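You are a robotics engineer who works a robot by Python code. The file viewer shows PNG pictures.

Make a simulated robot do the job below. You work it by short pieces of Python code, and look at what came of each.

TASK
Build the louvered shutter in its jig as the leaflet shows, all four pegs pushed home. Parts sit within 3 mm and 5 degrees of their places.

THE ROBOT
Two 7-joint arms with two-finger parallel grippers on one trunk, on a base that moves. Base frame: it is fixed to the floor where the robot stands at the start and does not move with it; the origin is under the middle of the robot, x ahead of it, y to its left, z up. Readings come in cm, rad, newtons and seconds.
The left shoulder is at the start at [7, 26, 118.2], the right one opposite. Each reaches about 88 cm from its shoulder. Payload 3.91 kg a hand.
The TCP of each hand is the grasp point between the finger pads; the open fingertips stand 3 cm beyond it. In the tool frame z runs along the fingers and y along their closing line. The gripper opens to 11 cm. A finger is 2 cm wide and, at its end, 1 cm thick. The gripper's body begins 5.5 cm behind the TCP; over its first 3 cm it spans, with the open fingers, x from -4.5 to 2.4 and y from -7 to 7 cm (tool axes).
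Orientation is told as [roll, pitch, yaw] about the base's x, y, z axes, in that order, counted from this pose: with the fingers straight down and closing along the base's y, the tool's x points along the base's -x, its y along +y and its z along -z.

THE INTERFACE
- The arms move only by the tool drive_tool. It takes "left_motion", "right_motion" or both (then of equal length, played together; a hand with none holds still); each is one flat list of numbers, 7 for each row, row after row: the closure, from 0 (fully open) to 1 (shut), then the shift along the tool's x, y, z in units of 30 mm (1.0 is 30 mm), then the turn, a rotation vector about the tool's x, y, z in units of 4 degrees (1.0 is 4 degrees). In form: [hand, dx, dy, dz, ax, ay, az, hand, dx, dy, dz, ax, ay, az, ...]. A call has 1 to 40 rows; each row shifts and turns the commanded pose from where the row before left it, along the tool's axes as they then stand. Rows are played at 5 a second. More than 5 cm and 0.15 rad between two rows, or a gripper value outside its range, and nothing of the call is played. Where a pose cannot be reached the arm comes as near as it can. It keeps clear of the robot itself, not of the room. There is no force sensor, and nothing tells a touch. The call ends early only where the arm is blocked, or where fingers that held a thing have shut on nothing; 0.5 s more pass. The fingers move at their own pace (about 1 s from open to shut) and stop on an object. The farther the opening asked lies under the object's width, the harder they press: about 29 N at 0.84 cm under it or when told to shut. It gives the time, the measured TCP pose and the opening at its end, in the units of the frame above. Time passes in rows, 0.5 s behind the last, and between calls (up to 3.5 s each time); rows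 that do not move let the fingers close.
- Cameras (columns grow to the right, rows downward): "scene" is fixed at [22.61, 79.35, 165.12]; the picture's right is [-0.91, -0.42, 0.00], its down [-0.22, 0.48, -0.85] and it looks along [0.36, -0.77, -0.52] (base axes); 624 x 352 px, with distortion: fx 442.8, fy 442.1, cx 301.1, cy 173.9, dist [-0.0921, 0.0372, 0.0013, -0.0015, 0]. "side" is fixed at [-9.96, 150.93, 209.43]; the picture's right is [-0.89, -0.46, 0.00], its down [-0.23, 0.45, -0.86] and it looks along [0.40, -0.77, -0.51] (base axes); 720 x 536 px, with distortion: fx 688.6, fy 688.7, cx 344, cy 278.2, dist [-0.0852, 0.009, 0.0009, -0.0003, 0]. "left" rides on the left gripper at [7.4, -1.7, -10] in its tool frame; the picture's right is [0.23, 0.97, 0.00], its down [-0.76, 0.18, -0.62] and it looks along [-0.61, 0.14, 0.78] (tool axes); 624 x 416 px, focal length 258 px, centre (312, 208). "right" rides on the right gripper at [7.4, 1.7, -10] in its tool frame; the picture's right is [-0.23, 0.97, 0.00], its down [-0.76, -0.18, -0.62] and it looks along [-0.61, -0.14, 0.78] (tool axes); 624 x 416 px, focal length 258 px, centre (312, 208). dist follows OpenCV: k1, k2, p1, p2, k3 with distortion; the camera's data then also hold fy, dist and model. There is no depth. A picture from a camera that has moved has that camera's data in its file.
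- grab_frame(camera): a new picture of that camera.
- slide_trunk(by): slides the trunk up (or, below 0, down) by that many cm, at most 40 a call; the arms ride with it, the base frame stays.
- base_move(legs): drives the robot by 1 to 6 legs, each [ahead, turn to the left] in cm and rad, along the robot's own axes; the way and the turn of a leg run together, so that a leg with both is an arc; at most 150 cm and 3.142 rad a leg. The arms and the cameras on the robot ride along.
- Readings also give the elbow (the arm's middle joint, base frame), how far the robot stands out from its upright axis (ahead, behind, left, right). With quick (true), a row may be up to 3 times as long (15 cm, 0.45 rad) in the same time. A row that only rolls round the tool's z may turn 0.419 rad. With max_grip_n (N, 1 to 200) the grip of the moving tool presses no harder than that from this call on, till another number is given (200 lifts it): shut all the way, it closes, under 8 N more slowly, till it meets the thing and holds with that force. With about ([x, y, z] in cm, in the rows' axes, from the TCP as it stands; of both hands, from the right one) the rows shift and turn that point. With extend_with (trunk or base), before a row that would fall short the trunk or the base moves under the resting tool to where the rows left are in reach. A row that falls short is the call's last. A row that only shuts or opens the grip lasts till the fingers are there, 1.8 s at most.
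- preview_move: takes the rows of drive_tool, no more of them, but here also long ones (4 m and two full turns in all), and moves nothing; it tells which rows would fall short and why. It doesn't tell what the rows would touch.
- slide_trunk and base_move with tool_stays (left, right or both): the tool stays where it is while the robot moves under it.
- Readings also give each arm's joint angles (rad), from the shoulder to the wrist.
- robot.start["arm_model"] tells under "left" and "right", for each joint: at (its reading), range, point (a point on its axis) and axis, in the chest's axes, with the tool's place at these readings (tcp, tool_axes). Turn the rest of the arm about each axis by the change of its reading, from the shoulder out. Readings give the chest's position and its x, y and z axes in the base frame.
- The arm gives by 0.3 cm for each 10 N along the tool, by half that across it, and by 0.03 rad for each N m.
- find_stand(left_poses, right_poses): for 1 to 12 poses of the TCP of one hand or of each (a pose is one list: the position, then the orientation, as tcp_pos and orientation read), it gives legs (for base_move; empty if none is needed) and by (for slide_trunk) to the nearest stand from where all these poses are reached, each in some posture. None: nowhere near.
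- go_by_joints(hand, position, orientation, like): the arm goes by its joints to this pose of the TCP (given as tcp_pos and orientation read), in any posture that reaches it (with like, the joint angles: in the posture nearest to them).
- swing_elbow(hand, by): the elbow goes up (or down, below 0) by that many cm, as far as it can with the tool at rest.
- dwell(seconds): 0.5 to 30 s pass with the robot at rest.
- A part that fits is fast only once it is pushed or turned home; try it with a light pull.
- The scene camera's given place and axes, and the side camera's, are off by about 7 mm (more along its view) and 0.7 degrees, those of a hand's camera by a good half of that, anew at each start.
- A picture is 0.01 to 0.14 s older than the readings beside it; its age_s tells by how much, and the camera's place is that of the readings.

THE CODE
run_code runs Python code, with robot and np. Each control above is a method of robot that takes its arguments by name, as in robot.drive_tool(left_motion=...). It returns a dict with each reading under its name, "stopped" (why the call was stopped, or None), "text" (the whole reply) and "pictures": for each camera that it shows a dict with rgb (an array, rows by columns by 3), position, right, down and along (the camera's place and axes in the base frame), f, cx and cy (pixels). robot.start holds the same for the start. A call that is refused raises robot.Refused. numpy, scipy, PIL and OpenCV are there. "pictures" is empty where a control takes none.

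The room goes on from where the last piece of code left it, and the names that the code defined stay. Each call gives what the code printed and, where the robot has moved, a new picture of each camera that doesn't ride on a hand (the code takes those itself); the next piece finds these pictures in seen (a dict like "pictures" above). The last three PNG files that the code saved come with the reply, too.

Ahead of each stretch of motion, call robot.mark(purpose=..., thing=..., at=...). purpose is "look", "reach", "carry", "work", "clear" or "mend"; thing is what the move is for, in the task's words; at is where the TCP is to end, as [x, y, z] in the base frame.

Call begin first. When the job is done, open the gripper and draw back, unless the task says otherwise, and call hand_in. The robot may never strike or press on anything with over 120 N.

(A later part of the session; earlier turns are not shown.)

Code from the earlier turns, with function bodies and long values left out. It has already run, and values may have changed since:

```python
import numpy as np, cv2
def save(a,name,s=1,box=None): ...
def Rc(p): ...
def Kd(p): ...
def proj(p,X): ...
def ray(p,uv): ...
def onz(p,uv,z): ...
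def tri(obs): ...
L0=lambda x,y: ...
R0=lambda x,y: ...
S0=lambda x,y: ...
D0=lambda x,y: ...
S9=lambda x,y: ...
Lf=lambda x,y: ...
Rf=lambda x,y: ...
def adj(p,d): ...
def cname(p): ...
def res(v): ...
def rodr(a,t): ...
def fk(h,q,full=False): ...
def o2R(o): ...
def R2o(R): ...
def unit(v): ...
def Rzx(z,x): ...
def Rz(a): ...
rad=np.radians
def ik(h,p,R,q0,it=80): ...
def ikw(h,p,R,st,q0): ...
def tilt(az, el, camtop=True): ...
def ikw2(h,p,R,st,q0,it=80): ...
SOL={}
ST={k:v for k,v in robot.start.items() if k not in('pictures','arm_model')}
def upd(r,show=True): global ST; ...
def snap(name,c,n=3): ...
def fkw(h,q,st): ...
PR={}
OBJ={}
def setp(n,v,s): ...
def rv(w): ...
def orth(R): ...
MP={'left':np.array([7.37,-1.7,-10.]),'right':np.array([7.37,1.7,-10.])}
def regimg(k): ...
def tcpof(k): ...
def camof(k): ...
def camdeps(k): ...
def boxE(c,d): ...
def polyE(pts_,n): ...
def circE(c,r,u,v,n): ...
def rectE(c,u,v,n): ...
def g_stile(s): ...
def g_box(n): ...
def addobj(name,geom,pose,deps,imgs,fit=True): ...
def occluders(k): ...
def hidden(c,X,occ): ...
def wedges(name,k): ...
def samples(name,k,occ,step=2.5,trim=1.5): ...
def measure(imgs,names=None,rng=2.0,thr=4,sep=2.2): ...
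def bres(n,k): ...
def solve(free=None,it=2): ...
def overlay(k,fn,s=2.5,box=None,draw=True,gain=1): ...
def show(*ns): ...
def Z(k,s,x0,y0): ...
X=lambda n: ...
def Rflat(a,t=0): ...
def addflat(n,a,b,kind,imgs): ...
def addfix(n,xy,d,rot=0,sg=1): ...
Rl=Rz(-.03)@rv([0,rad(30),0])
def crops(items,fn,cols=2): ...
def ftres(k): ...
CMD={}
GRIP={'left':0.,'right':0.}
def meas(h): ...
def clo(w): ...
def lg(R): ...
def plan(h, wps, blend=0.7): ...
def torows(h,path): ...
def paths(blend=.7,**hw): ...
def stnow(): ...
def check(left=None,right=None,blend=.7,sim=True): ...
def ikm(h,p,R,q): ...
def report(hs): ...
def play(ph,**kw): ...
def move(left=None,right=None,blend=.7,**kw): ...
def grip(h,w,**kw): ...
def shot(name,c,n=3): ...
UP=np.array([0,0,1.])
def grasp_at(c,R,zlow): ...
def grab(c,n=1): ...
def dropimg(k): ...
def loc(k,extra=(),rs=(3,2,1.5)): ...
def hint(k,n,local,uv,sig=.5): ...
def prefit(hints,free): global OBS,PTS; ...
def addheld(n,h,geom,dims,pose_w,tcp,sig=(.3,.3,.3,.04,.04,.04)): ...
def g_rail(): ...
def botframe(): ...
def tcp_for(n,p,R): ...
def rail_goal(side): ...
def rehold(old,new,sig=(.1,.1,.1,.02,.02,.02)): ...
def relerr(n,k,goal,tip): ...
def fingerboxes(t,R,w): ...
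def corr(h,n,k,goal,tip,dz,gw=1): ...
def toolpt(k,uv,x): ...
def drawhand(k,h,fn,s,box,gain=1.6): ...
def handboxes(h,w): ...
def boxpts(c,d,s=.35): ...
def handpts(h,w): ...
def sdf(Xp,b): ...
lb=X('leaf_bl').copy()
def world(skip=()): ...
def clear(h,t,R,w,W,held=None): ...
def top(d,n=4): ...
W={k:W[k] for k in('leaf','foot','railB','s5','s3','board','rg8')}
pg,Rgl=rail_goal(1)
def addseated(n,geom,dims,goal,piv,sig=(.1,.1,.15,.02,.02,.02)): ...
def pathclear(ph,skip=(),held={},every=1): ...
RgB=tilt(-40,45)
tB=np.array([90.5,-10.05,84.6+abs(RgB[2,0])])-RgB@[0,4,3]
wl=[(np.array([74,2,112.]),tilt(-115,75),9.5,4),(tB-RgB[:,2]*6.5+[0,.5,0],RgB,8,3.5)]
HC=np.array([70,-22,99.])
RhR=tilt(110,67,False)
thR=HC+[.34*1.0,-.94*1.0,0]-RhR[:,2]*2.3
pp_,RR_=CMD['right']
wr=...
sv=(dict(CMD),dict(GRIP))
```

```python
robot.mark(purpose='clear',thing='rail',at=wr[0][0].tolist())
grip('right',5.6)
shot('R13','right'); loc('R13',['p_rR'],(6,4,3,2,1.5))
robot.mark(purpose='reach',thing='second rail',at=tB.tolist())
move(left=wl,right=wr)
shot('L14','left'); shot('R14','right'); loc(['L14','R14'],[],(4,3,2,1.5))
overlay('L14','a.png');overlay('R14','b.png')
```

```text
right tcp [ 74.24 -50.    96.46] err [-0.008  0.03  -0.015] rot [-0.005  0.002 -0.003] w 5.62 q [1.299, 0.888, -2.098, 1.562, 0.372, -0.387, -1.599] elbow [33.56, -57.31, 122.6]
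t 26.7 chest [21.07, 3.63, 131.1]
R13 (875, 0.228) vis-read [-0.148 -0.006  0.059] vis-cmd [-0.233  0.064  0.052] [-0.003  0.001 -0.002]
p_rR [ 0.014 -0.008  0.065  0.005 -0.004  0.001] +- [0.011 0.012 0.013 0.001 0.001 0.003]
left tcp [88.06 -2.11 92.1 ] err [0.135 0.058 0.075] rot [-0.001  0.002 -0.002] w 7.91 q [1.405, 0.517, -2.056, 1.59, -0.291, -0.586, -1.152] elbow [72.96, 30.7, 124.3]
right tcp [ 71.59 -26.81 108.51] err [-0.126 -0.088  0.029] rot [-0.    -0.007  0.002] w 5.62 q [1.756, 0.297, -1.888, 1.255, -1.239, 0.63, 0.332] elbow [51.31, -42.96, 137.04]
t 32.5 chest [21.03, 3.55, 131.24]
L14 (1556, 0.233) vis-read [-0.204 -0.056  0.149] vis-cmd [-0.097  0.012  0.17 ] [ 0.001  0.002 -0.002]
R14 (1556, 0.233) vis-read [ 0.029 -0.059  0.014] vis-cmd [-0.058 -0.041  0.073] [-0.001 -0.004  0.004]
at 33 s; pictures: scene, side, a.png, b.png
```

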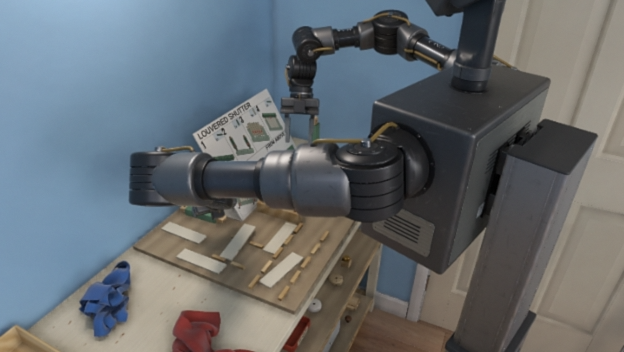

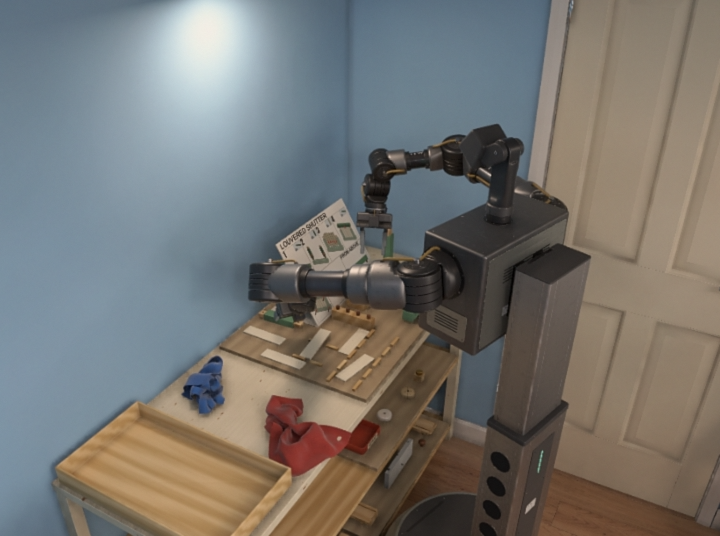

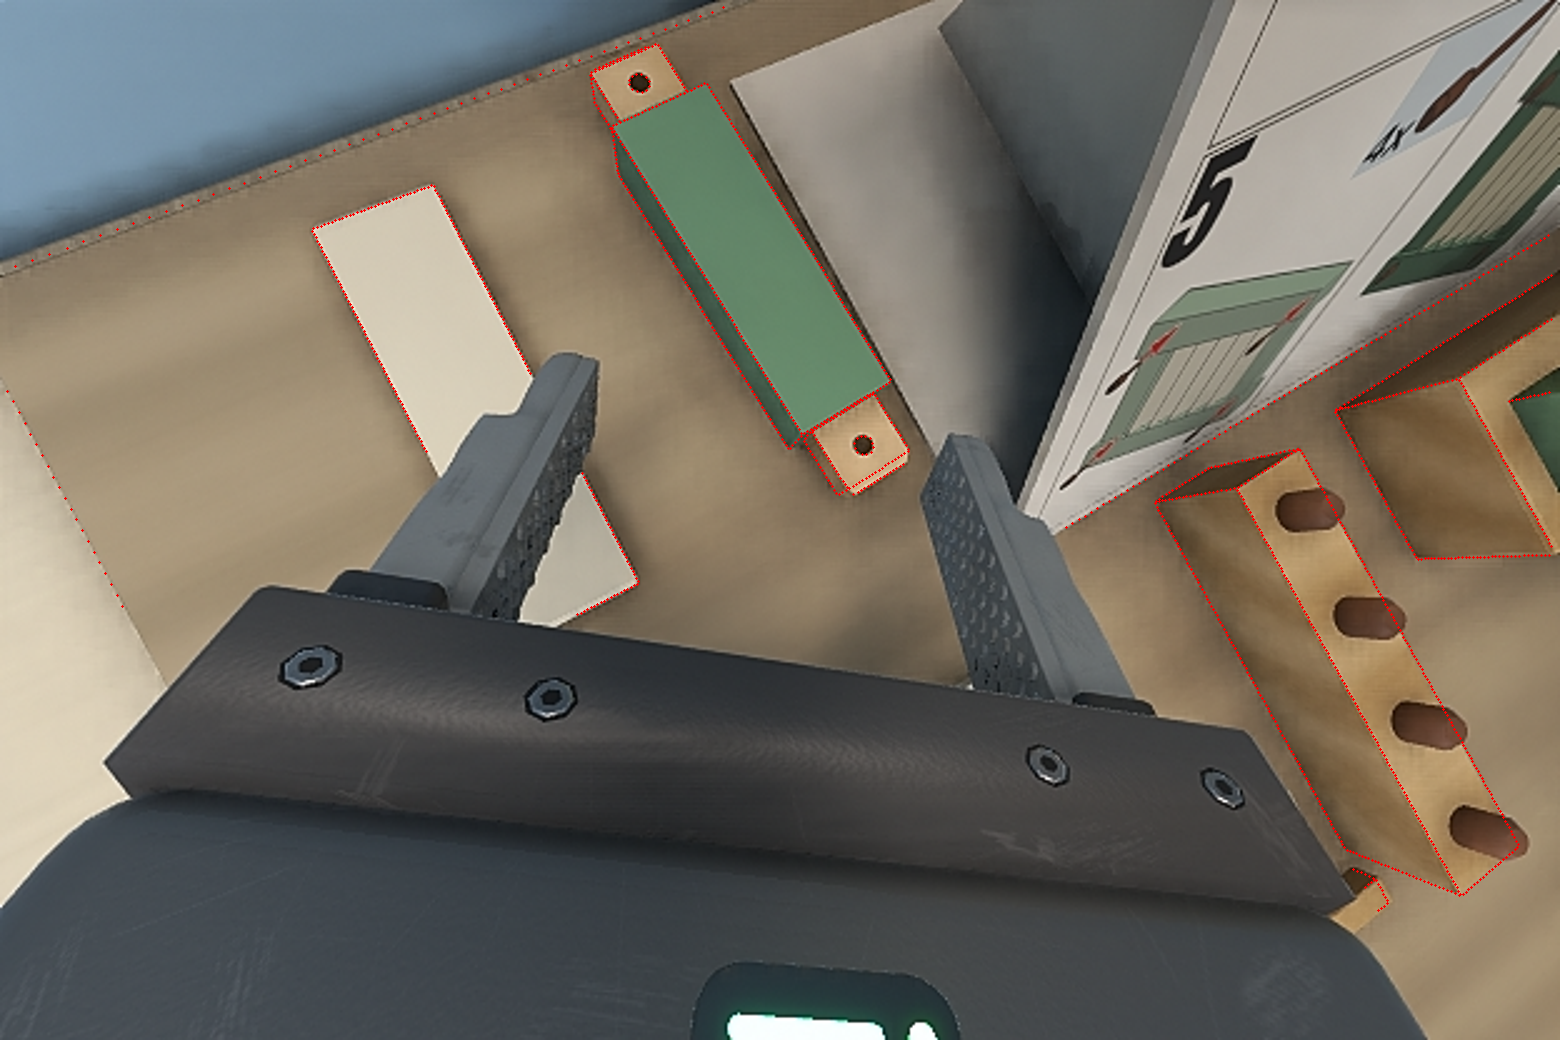

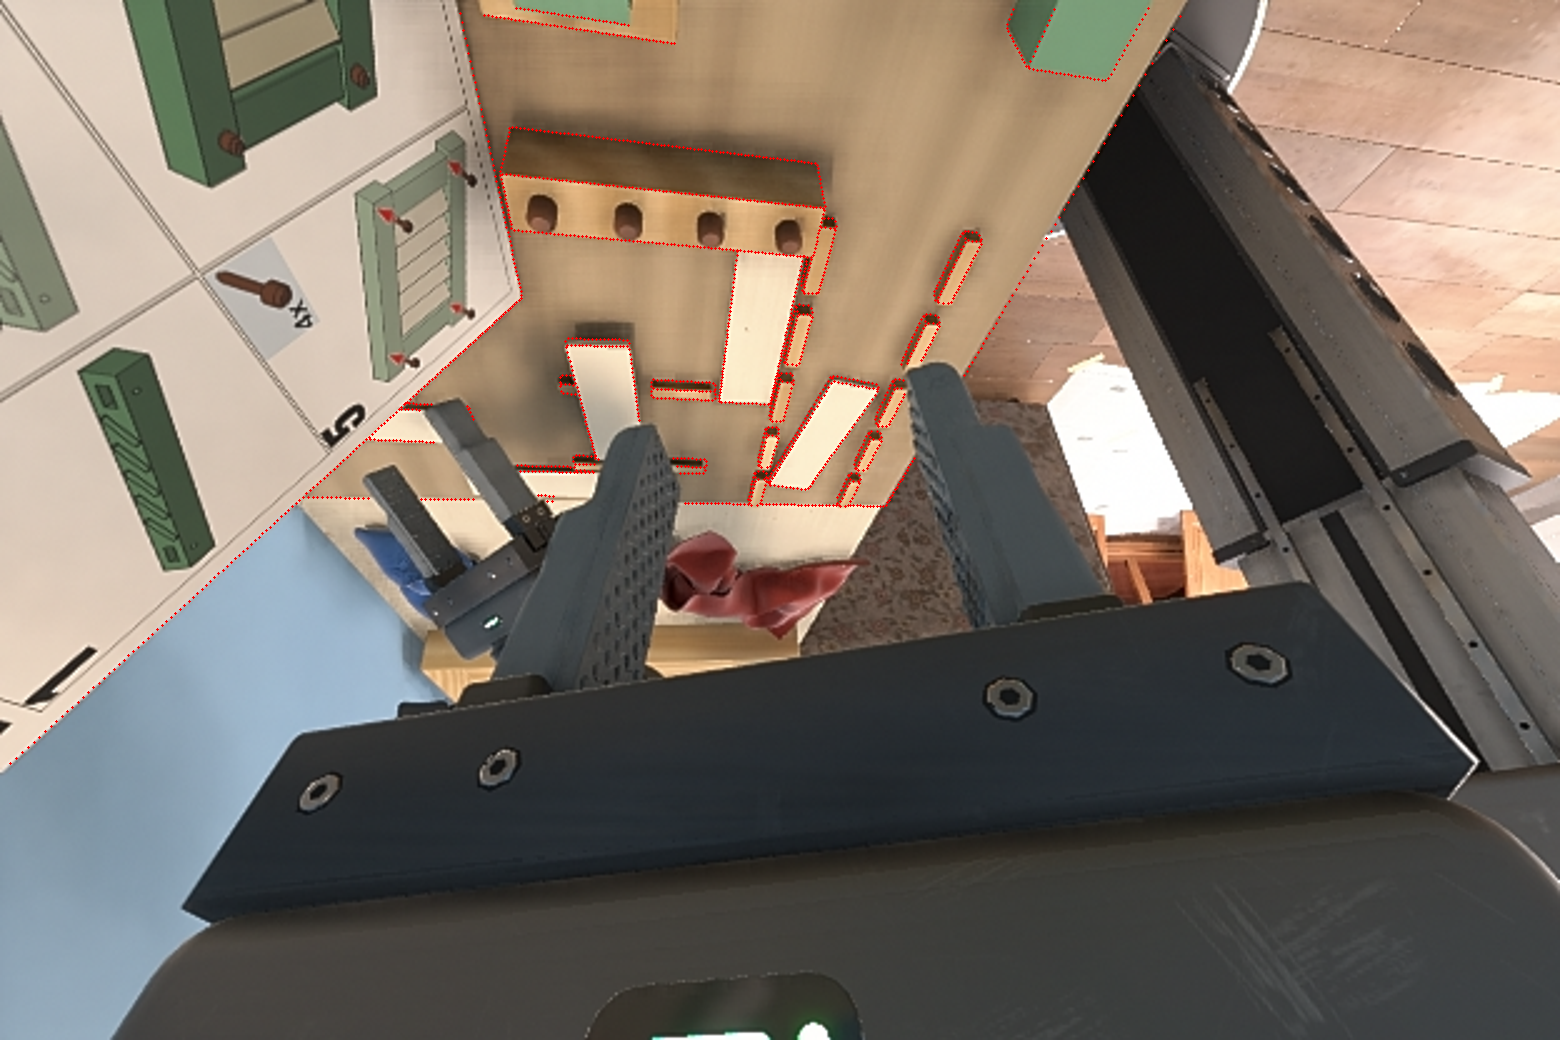

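```python
measure(['L14','R14','R13'],rng=1.5); print(solve()); show('m_left','zb','p_railB','n_L14')
cam=camof('L14'); nrm=Rl[:,0]
for uv in[(1232,2),(1150,222),(1040,515)]:
    v=ray(cam,np.array(uv)/2.5)[0]; print(cam['position']+v*((lb-cam['position'])@nrm)/(v@nrm))
print(onz(cam,np.array([(731,81),(905,392)])/2.5,83.85))
Rg2=tilt(-22,45); c2=np.array([91.2,-3.6,84.67]); t2=grasp_at(c2,Rg2,84.3)
wl=[(tB-RgB[:,2]*3+[0,0,0.5],RgB,8,2),(tB,RgB,8,1.2)]
ph=paths(left=wl); pathclear(ph)
sv=(dict(CMD),dict(GRIP)); CMD['left']=(tB,RgB)
wl2=[(tB+[0,1.2,0],RgB,7.5,.8),(t2,Rg2,5.6,.8)]
ph2=paths(left=wl2); pathclear(ph2,['railB'])
for p,R,g in ph2['left']: print(p+R@[0,11*(1-g)/2,3],p+R@[0,-11*(1-g)/2,3])
CMD.update(sv[0]); print(top(clear('left',t2,Rg2,5.6,world(['railB']))))
```

```text
(18526, 0.157)
m_left [ 0.239  0.184  0.134 -0.001 -0.001  0.001 -0.057  0.548 -0.229] +- [0.019 0.016 0.027 0.001 0.001 0.001 0.184 0.132 0.166]
zb [83.439] +- [0.027]
p_railB [95.094 -6.901  0.024] +- [0.027 0.027 0.001]
n_L14 [-0.123 -0.039  0.12   0.    -0.001  0.001] +- [0.029 0.031 0.028 0.001 0.001 0.001]
[90.542 -9.804 97.879]
[88.92  -9.988 95.081]
[ 83.77  -10.534  86.193]
[[101.644 -10.119  83.85 ]
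 [ 89.344  -9.852  83.85 ]]
left clear [('foot', (0.45, 7)), ('railB', (0.51, 5)), ('leaf', (0.61, 3)), ('board', (1.16, 7)), ('s5', (3.07, 7))]
left clear [('foot', (0.45, 1)), ('s5', (0.67, 8)), ('leaf', (0.72, 0)), ('board', (0.86, 8)), ('s3', (3.47, 8))]
[90.507 -9.99  85.307] [95.635 -3.878 85.307]
[90.546 -9.638 85.307] [95.59  -3.622 85.307]
[90.594 -8.934 85.295] [95.374 -3.085 85.295]
[90.534 -8.249 85.248] [94.781 -2.506 85.248]
[90.38  -7.662 85.182] [93.981 -2.005 85.182]
[90.175 -7.016 85.108] [93.11  -1.51  85.108]
[89.968 -6.42  85.044] [92.358 -1.101 85.044]
[89.859 -6.124 85.013] [92.    -0.911 85.013]
[89.839 -6.07  85.007] [91.936 -0.878 85.007]
[('s5', 0.67), ('board', 0.86), ('foot', 2.89), ('leaf', 3.24)]
at 33 s; pictures: none, as the robot has not moved
```

```python
move(left=wl)
shot('L15','left'); loc('L15',[],(4,3,2,1.5)); overlay('L15','a.png')
print(top(clear('left',*tcpof('L15'),7.95,world())))
```

```text
left tcp [91.52 -5.62 87.42] err [ 0.074  0.002 -0.008] rot [-0.001  0.002 -0.004] w 7.91 q [1.306, 0.372, -2.051, 1.269, -0.229, -0.443, -1.204] elbow [72.33, 25.37, 120.47]
t 34.5 chest [21.02, 3.55, 131.24]
L15 (748, 0.132) vis-read [-0.068 -0.039  0.146] vis-cmd [0.032 0.062 0.117] [ 0.001  0.003 -0.003]
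[('railB', 0.45), ('foot', 0.57), ('leaf', 0.72), ('board', 1.27)]
at 35 s; pictures: scene, side, a.png
```

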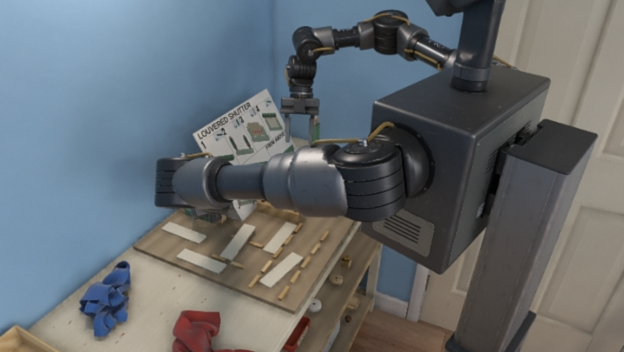

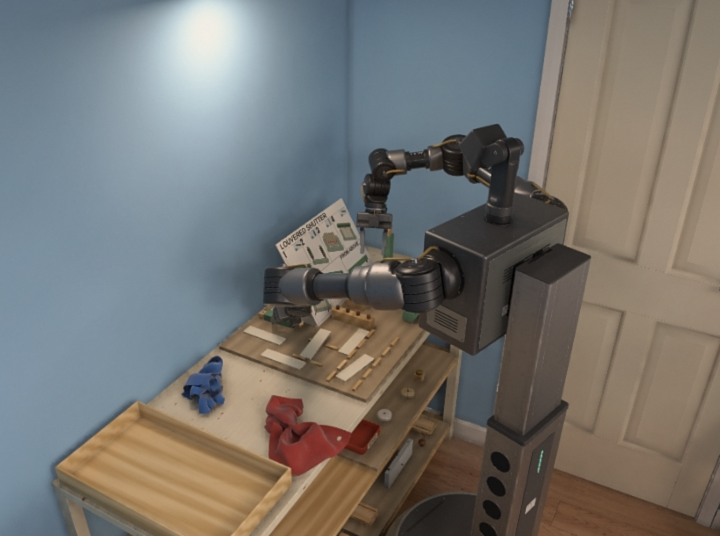

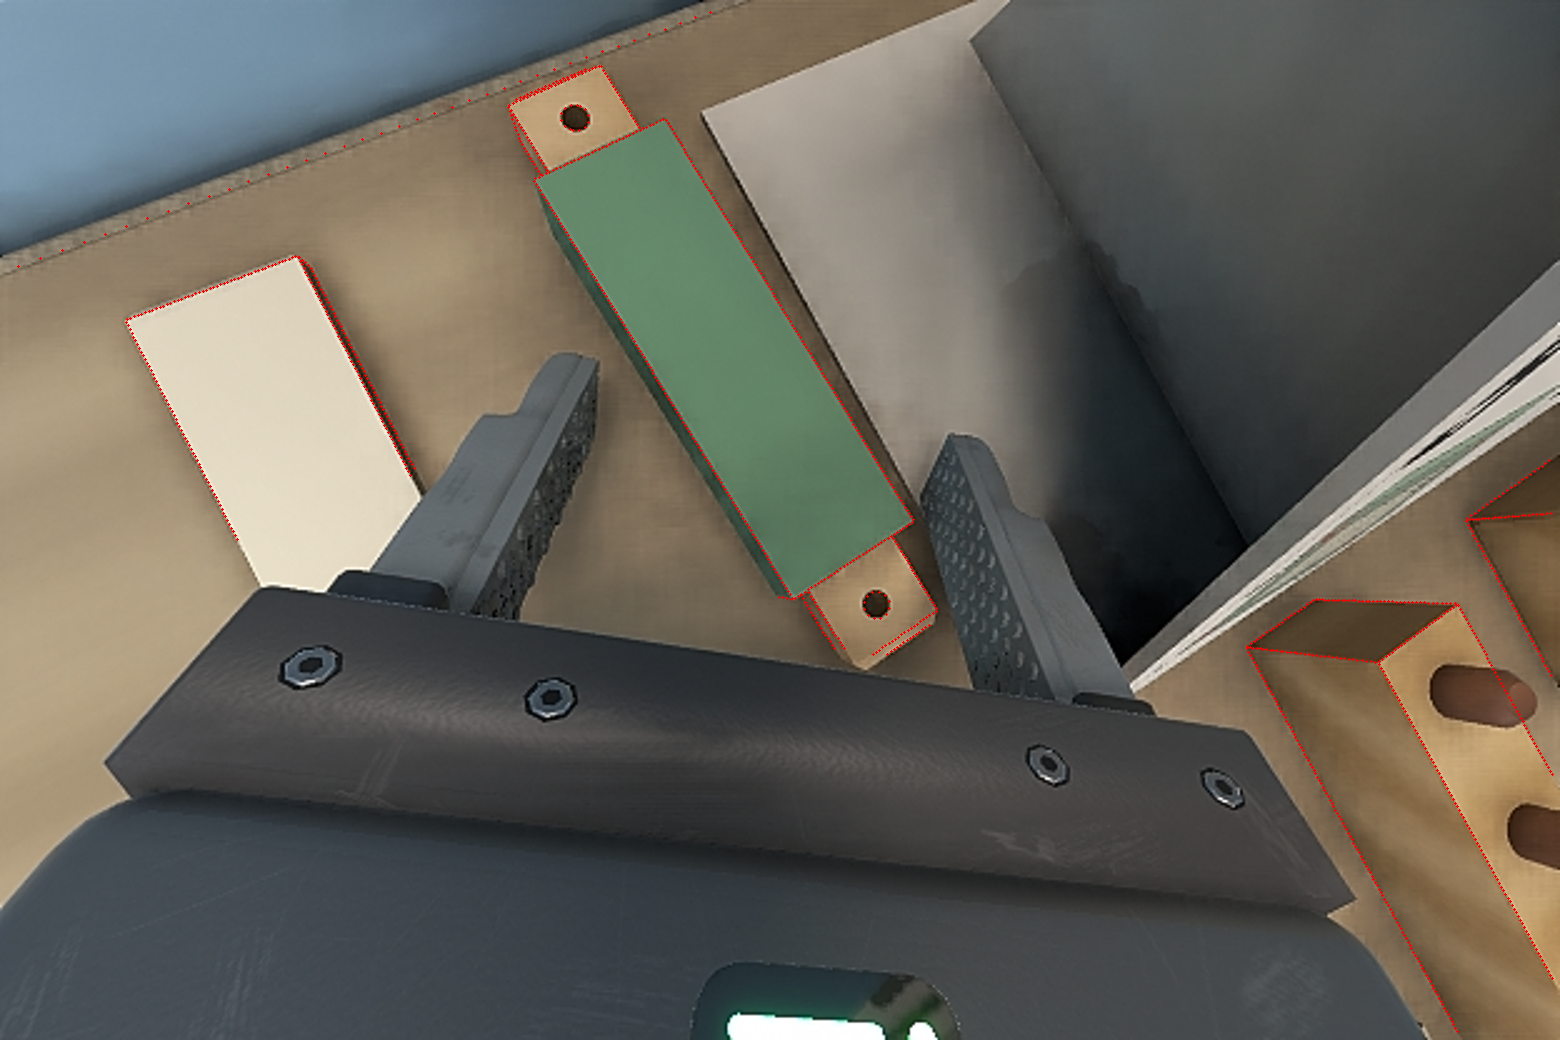

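```python
c2=np.array([92.4,-3.6,84.67]); t2=grasp_at(c2,Rg2,84.1)
wl2=[(tB+[.8,.6,0],RgB,7.9,.8),(t2,Rg2,5.6,.8)]
ph2=paths(left=wl2); pathclear(ph2,['railB'])
W=world(); dmin=min(clear('left',p,R,11*(1-g),{'l':W['leaf']})['l'] for p,R,g in ph2['left']); print(dmin)
if dmin>0.4:
    robot.mark(purpose='work',thing='second rail',at=t2.tolist())
    play(ph2); OBJ['railB']['live']=False
    shot('L16','left'); loc('L16',[],(4,3,2,1.5)); overlay('L16','a.png')
```

```text
left clear [('foot', (0.42, 2)), ('s5', (0.6, 8)), ('board', (0.66, 8)), ('leaf', (0.71, 0)), ('rg8', (3.87, 8))]
0.7114502390265854
left tcp [90.27 -2.85 86.83] err [-0.036 -0.096 -0.098] rot [-0.002 -0.003  0.001] w 5.57 q [1.265, 0.379, -1.969, 1.365, -0.398, -0.759, -0.93] elbow [71.84, 25.77, 119.14]
t 36.8 chest [20.96, 3.57, 131.1]
L16 (346, 0.128) vis-read [-0.015  0.002  0.194] vis-cmd [-0.099 -0.037  0.054] [-0.001 -0.001  0.002]
at 37 s; pictures: scene, side, a.png
```

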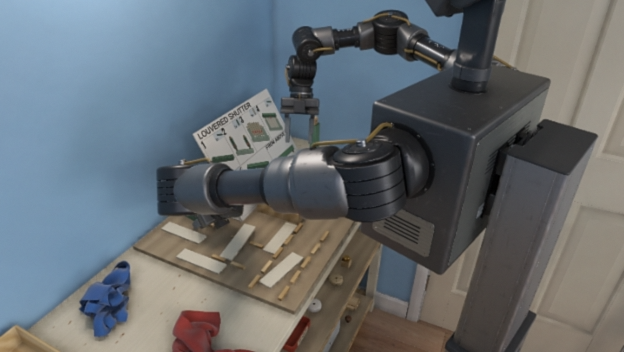

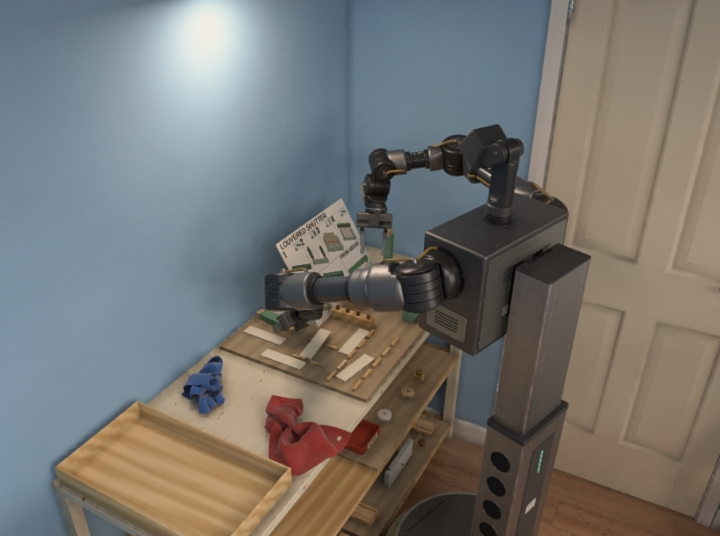

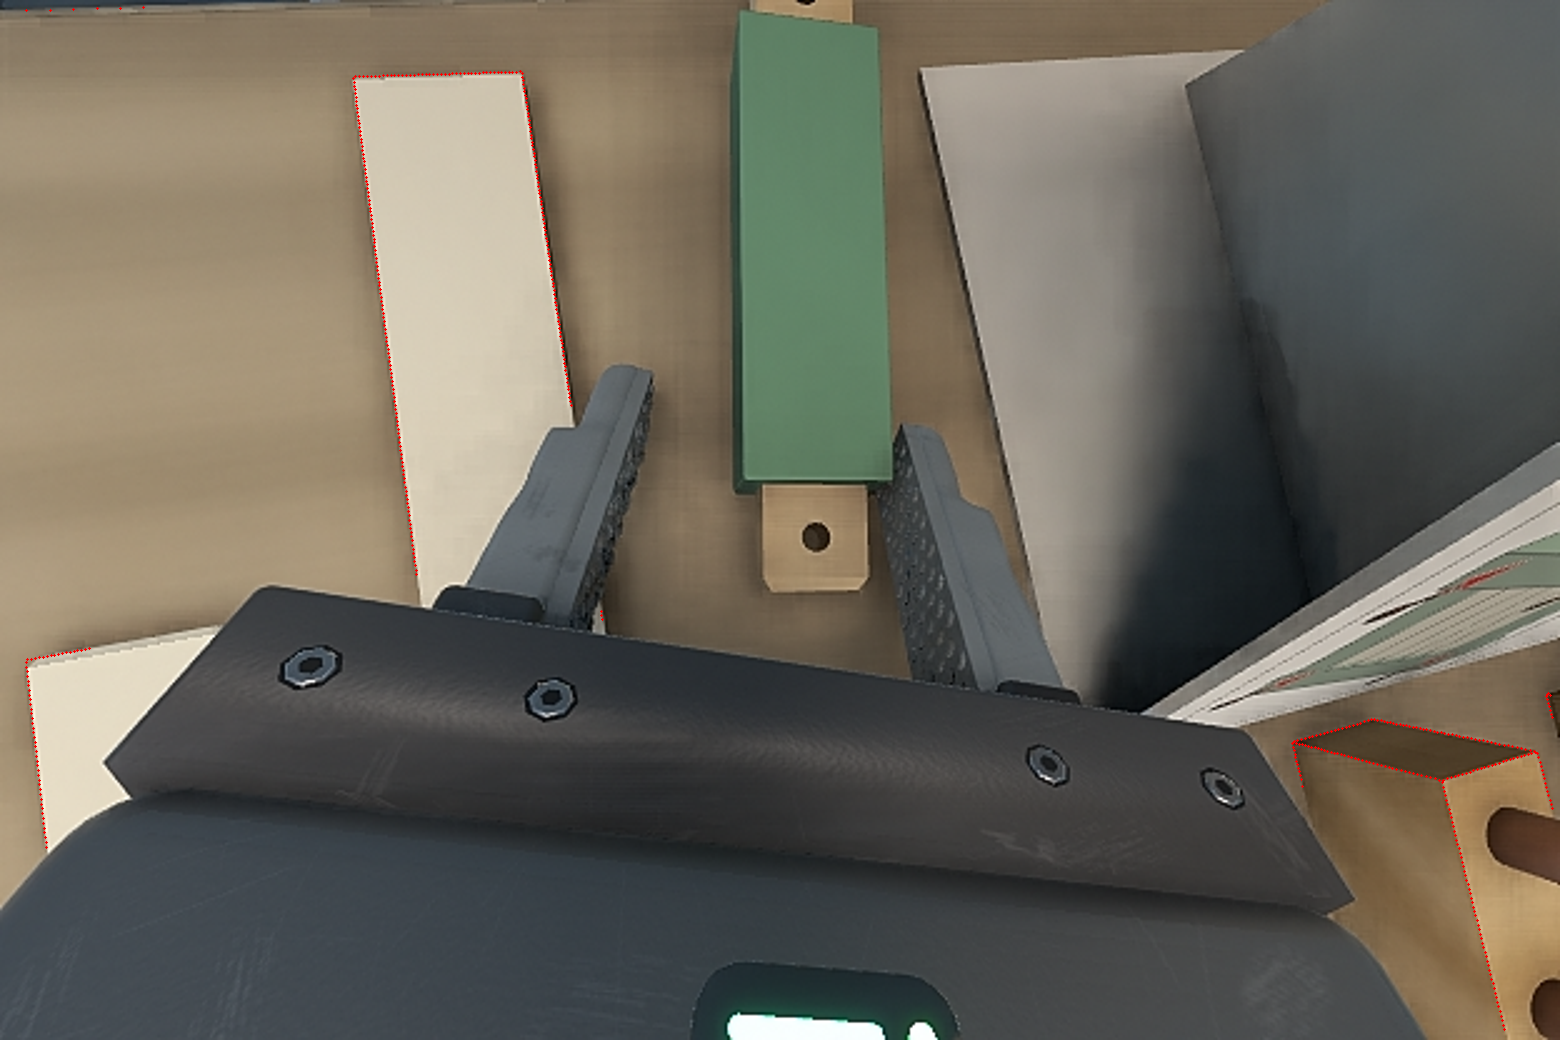

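```python
cam=camof('L16')
addflat('railB2',onz(cam,np.array((816,537))/2.5,85.25)[0],onz(cam,np.array((808,20))/2.5,85.82)[0],'rail',['L16'])
PR['p_railB2'][:2]+=0.6*np.array([np.cos(PR['p_railB2'][2]),np.sin(PR['p_railB2'][2])])
loc('L16',['p_railB2'])
pB,RB=OBJ['railB2']['pose'](None); aB=RB[:,2]
Rg3=tilt(np.degrees(PR['p_railB2'][2]),45); t3=grasp_at(pB-aB*3.5,Rg3,83.75)-Rg3[:,1]*.35
wl=[(t3,Rg3,5.2,.8)]; ph=paths(left=wl,blend=.5); pathclear(ph)
W=world(); dmin=min(clear('left',p,R,11*(1-g),{'l':W['leaf']})['l'] for p,R,g in ph['left'])
if dmin>.5:
    robot.mark(purpose='reach',thing='second rail',at=t3.tolist())
    ph['left'].append((t3,Rg3,1.)); play(ph)
    OBJ['railB2']['live']=False
    addheld('railBh','left',g_rail,'d_rail',(pB-Rg3[:,1]*.35,RB),(t3+UP*.05,Rg3))
    shot('L17','left'); loc('L17',['h_railBh'],(6,4,3,2,1.5)); overlay('L17','a.png'); print(OBJ['railBh']['local']())
```

```text
L16 (586, 0.139) vis-read [-0.014  0.003  0.193] vis-cmd [-0.099 -0.036  0.053] [-0.001 -0.001  0.002]
p_railB2 [96.151 -5.331 -0.203] +- [0.005 0.006 0.001]
left clear [('railB2', (0.03, 0)), ('board', (0.31, 3)), ('s5', (0.64, 0)), ('leaf', (1.03, 3)), ('foot', (2.03, 3))]
left tcp [90.81 -3.9  86.51] err [-0.06  -0.014 -0.068] rot [-0.003  0.002  0.002] w 3.3 q [1.211, 0.295, -1.841, 1.255, -0.572, -0.862, -0.78] elbow [71.21, 22.7, 117.32]
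t 38.7 chest [20.96, 3.58, 131.1]
L17 (512, 0.241) vis-read [-0.099 -0.054  0.225] vis-cmd [-0.131 -0.028  0.108] [-0.001  0.004  0.003]
h_railBh [ 0.1    0.017  0.15   0.002 -0.002  0.006] +- [0.011 0.007 0.015 0.006 0.003 0.006]
(array([2.539, 0.017, 5.438]), array([[ 0.708, -0.006,  0.706],
       [ 0.005,  1.   ,  0.003],
       [-0.706,  0.002,  0.708]]))
at 39 s; pictures: scene, side, a.png
```

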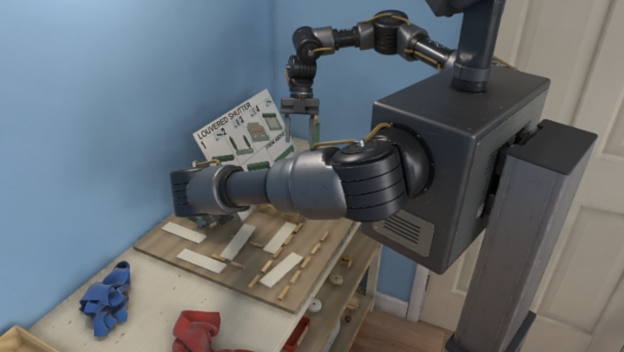

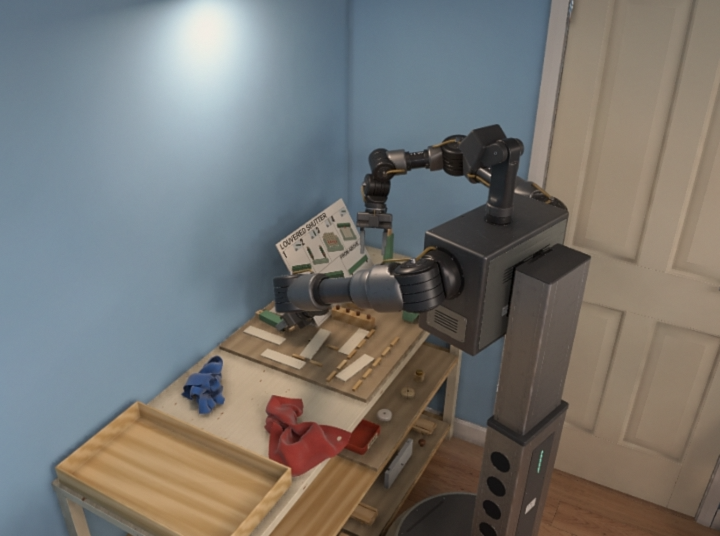

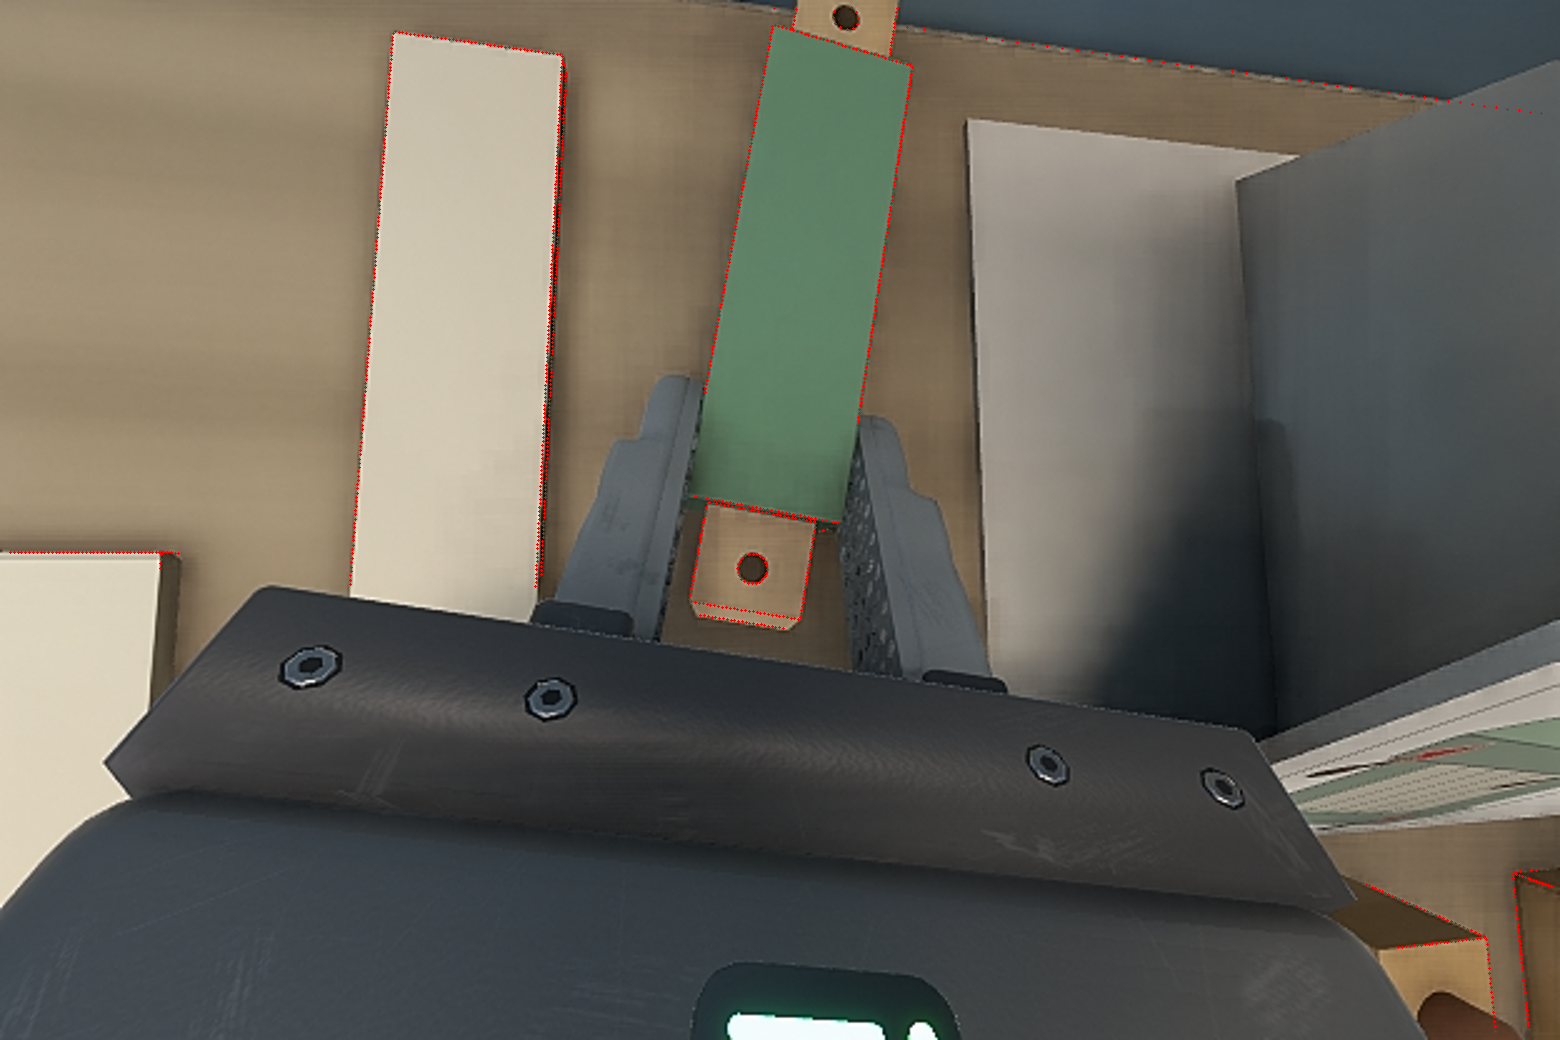

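```python
tH,RH=tcp_for('railBh',HC,Rflat(rad(-70)))
p0_,R0_=CMD['left']
wl=[(p0_+[-2.5,1.8,3.5],R0_,None,2),(np.array([77,-3,97.]),R0_@rv(lg(R0_.T@RH)*.25),None),(np.array([69,-10,101.]),R0_@rv(lg(R0_.T@RH)*.8),None),(tH,RH,None,2.5)]
check(left=wl); ph=paths(left=wl); ph['right']=[(*CMD['right'],GRIP['right'])]*len(ph['left']); pathclear(ph,held={'left':'railBh'})
pathclear({'left':[(tH,RH,1)],'right':[(thR,RhR,clo(5.6))]},held={'left':'railBh'})
wl_=wl+[(tH+UP*.001,RH,None,.0003)]
v=paths(left=wl)['left']; n=len(v)
print(robot.preview_move(left_motion=[float(x) for r in torows('left',v+[v[-1]]*2) for x in r],right_motion=[float(x) for r in torows('right',[(*CMD['right'],GRIP['right'])]*n+[(thR-RhR[:,2]*4,RhR,.5),(thR,RhR,.5)]) for x in r])['text'])
```

```text
17 rows; every row is in reach
left 5 [82.8 -2.5 93.5] [ 1.18  0.45 -1.6   1.73 -0.94 -1.09 -0.66] e0.000 m0.53 elbow [ 71.  28. 118.] wrist [ 73.   5. 113.]
left 11 [ 70.2  -9.1 100.4] [ 1.24  0.44 -1.55  2.09 -0.98 -0.93 -0.92] e0.000 m0.42 elbow [ 72.  28. 120.] wrist [ 66.   5. 120.]
left 16 [ 68.1 -16.7 101. ] [ 1.24  0.33 -1.52  1.92 -0.84 -0.71 -1.27] e0.000 m0.59 elbow [ 72.  23. 119.] wrist [ 67.   1. 120.]
left clear [('leaf', (-0.28, 7)), ('board', (-0.01, 0)), ('s5', (2.12, 1)), ('wallB', (2.25, 0)), ('foot', (2.39, 0))]
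right clear []
hands apart 8.21 16
left clear [('bot', (8.19, 0))]
right clear []
hands apart 2.77 0
every row is in reach
at 39 s; pictures: scene, side
```

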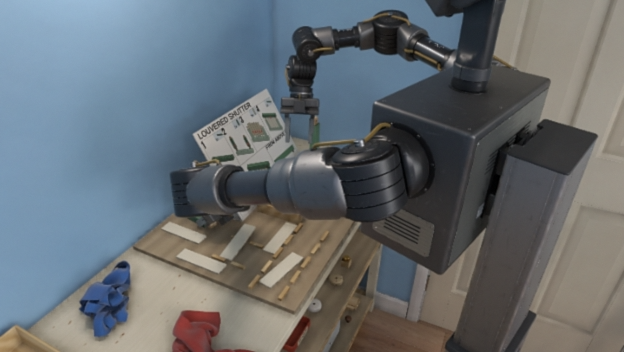

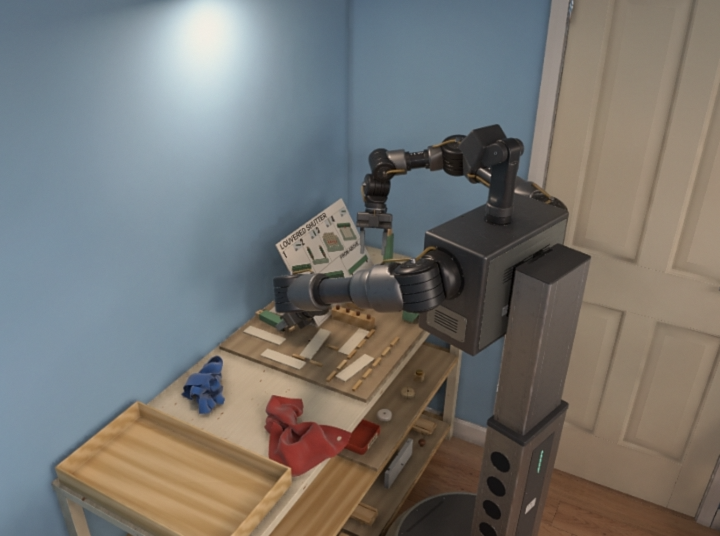

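```python
def pathclear(ph,skip=(),held={},start=0):
    W=world(skip); out={}
    for h,v in ph.items():
        best={}
        for i,(p,R,g) in enumerate(v):
            if i<start or (i and v[i] is v[i-1]): continue
            w=11*(1-g) if h not in held else ST[h+'_gripper_width']
            for n,d in clear(h,p,R,w,W,held.get(h)).items():
                if d<best.get(n,(9,))[0]: best[n]=(round(float(d),2),i)
        print(h,'clear',sorted(best.items(),key=lambda x:x[1])[:5]); out[h]=min([9]+[b[0] for b in best.values()])
    n=len(list(ph.values())[0]); pp={h:ph.get(h,[(*CMD[h],GRIP[h])]*n) for h in MP}; m=[]
    for a,b in zip(pp['left'],pp['right']):
        Xp=handpts('left',11*(1-a[2]) if 'left' not in held else ST['left_gripper_width'])
        bx=[(b[0]+b[1]@c,b[1],d) for c,d in handboxes('right',11*(1-b[2]) if 'right' not in held else ST['right_gripper_width'])]
        if held.get('left'):
            la,lb_=OBJ[held['left']]['local'](); Xp=np.concatenate([Xp]+[boxpts(c,d)@lb_.T+la for c,d in OBJ[held['left']]['geom']()[1]])
        if held.get('right'):
            la,lb_=OBJ[held['right']]['local'](); bx+=[(b[0]+b[1]@(la+lb_@c),b[1]@lb_,d) for c,d in OBJ[held['right']]['geom']()[1]]
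        Xp=Xp@a[1].T+a[0]; m.append(min(sdf(Xp,x) for x in bx))
    print('hands apart',np.round(m,1)); out['hands']=min(m[start:])
    return out
wl=[(p0_+[-2.5,2.2,3.5],R0_,None,2),(np.array([77,-1,96.]),R0_,None),(np.array([68.5,-7,100.5]),R0_@rv(lg(R0_.T@RH)*.6),None),(tH,RH,None,2.5)]
ph=paths(left=wl); o=pathclear(ph,held={'left':'railBh'},start=2); check(left=wl,sim=False)
if o['left']>2:
    robot.mark(purpose='carry',thing='second rail',at=tH.tolist())
    play(ph); rehold('railBh','railBh2')
    shot('L18','left');shot('R18','right'); loc(['L18','R18'],['h_railBh2'],(5,4,3,2,1.5)); overlay('L18','a.png');overlay('R18','b.png')
```

```text
left clear [('board', (2.02, 2)), ('leaf', (2.02, 8)), ('s5', (2.24, 2)), ('wallB', (3.76, 2)), ('foot', (3.84, 2))]
hands apart [18.8 19.1 19.7 19.9 19.1 18.5 18.3 17.9 17.4 17.2 14.  11.1  8.5  6.8  5.9  5.3  5.3  5.3]
18 rows; every row is in reach
left tcp [ 68.17 -16.63 101.17] err [0.089 0.063 0.129] rot [ 0.002 -0.    -0.   ] w 3.3 q [1.492, 0.283, -1.878, 1.941, -0.579, -0.649, -1.126] elbow [73.23, 21.52, 127.43]
t 42.9 chest [21.05, 3.67, 131.14]
L18 (1674, 0.229) vis-read [-0.042  0.034  0.165] vis-cmd [0.047 0.059 0.277] [ 0.003  0.001 -0.002]
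R18 (1674, 0.229) vis-read [ 0.03  -0.048 -0.026] vis-cmd [-0.075 -0.048  0.031] [-0.    -0.005  0.003]
h_railBh2 [-0.045  0.009  0.019 -0.002  0.004 -0.004] +- [0.004 0.004 0.006 0.003 0.001 0.003]
at 43 s; pictures: scene, side, a.png, b.png
```

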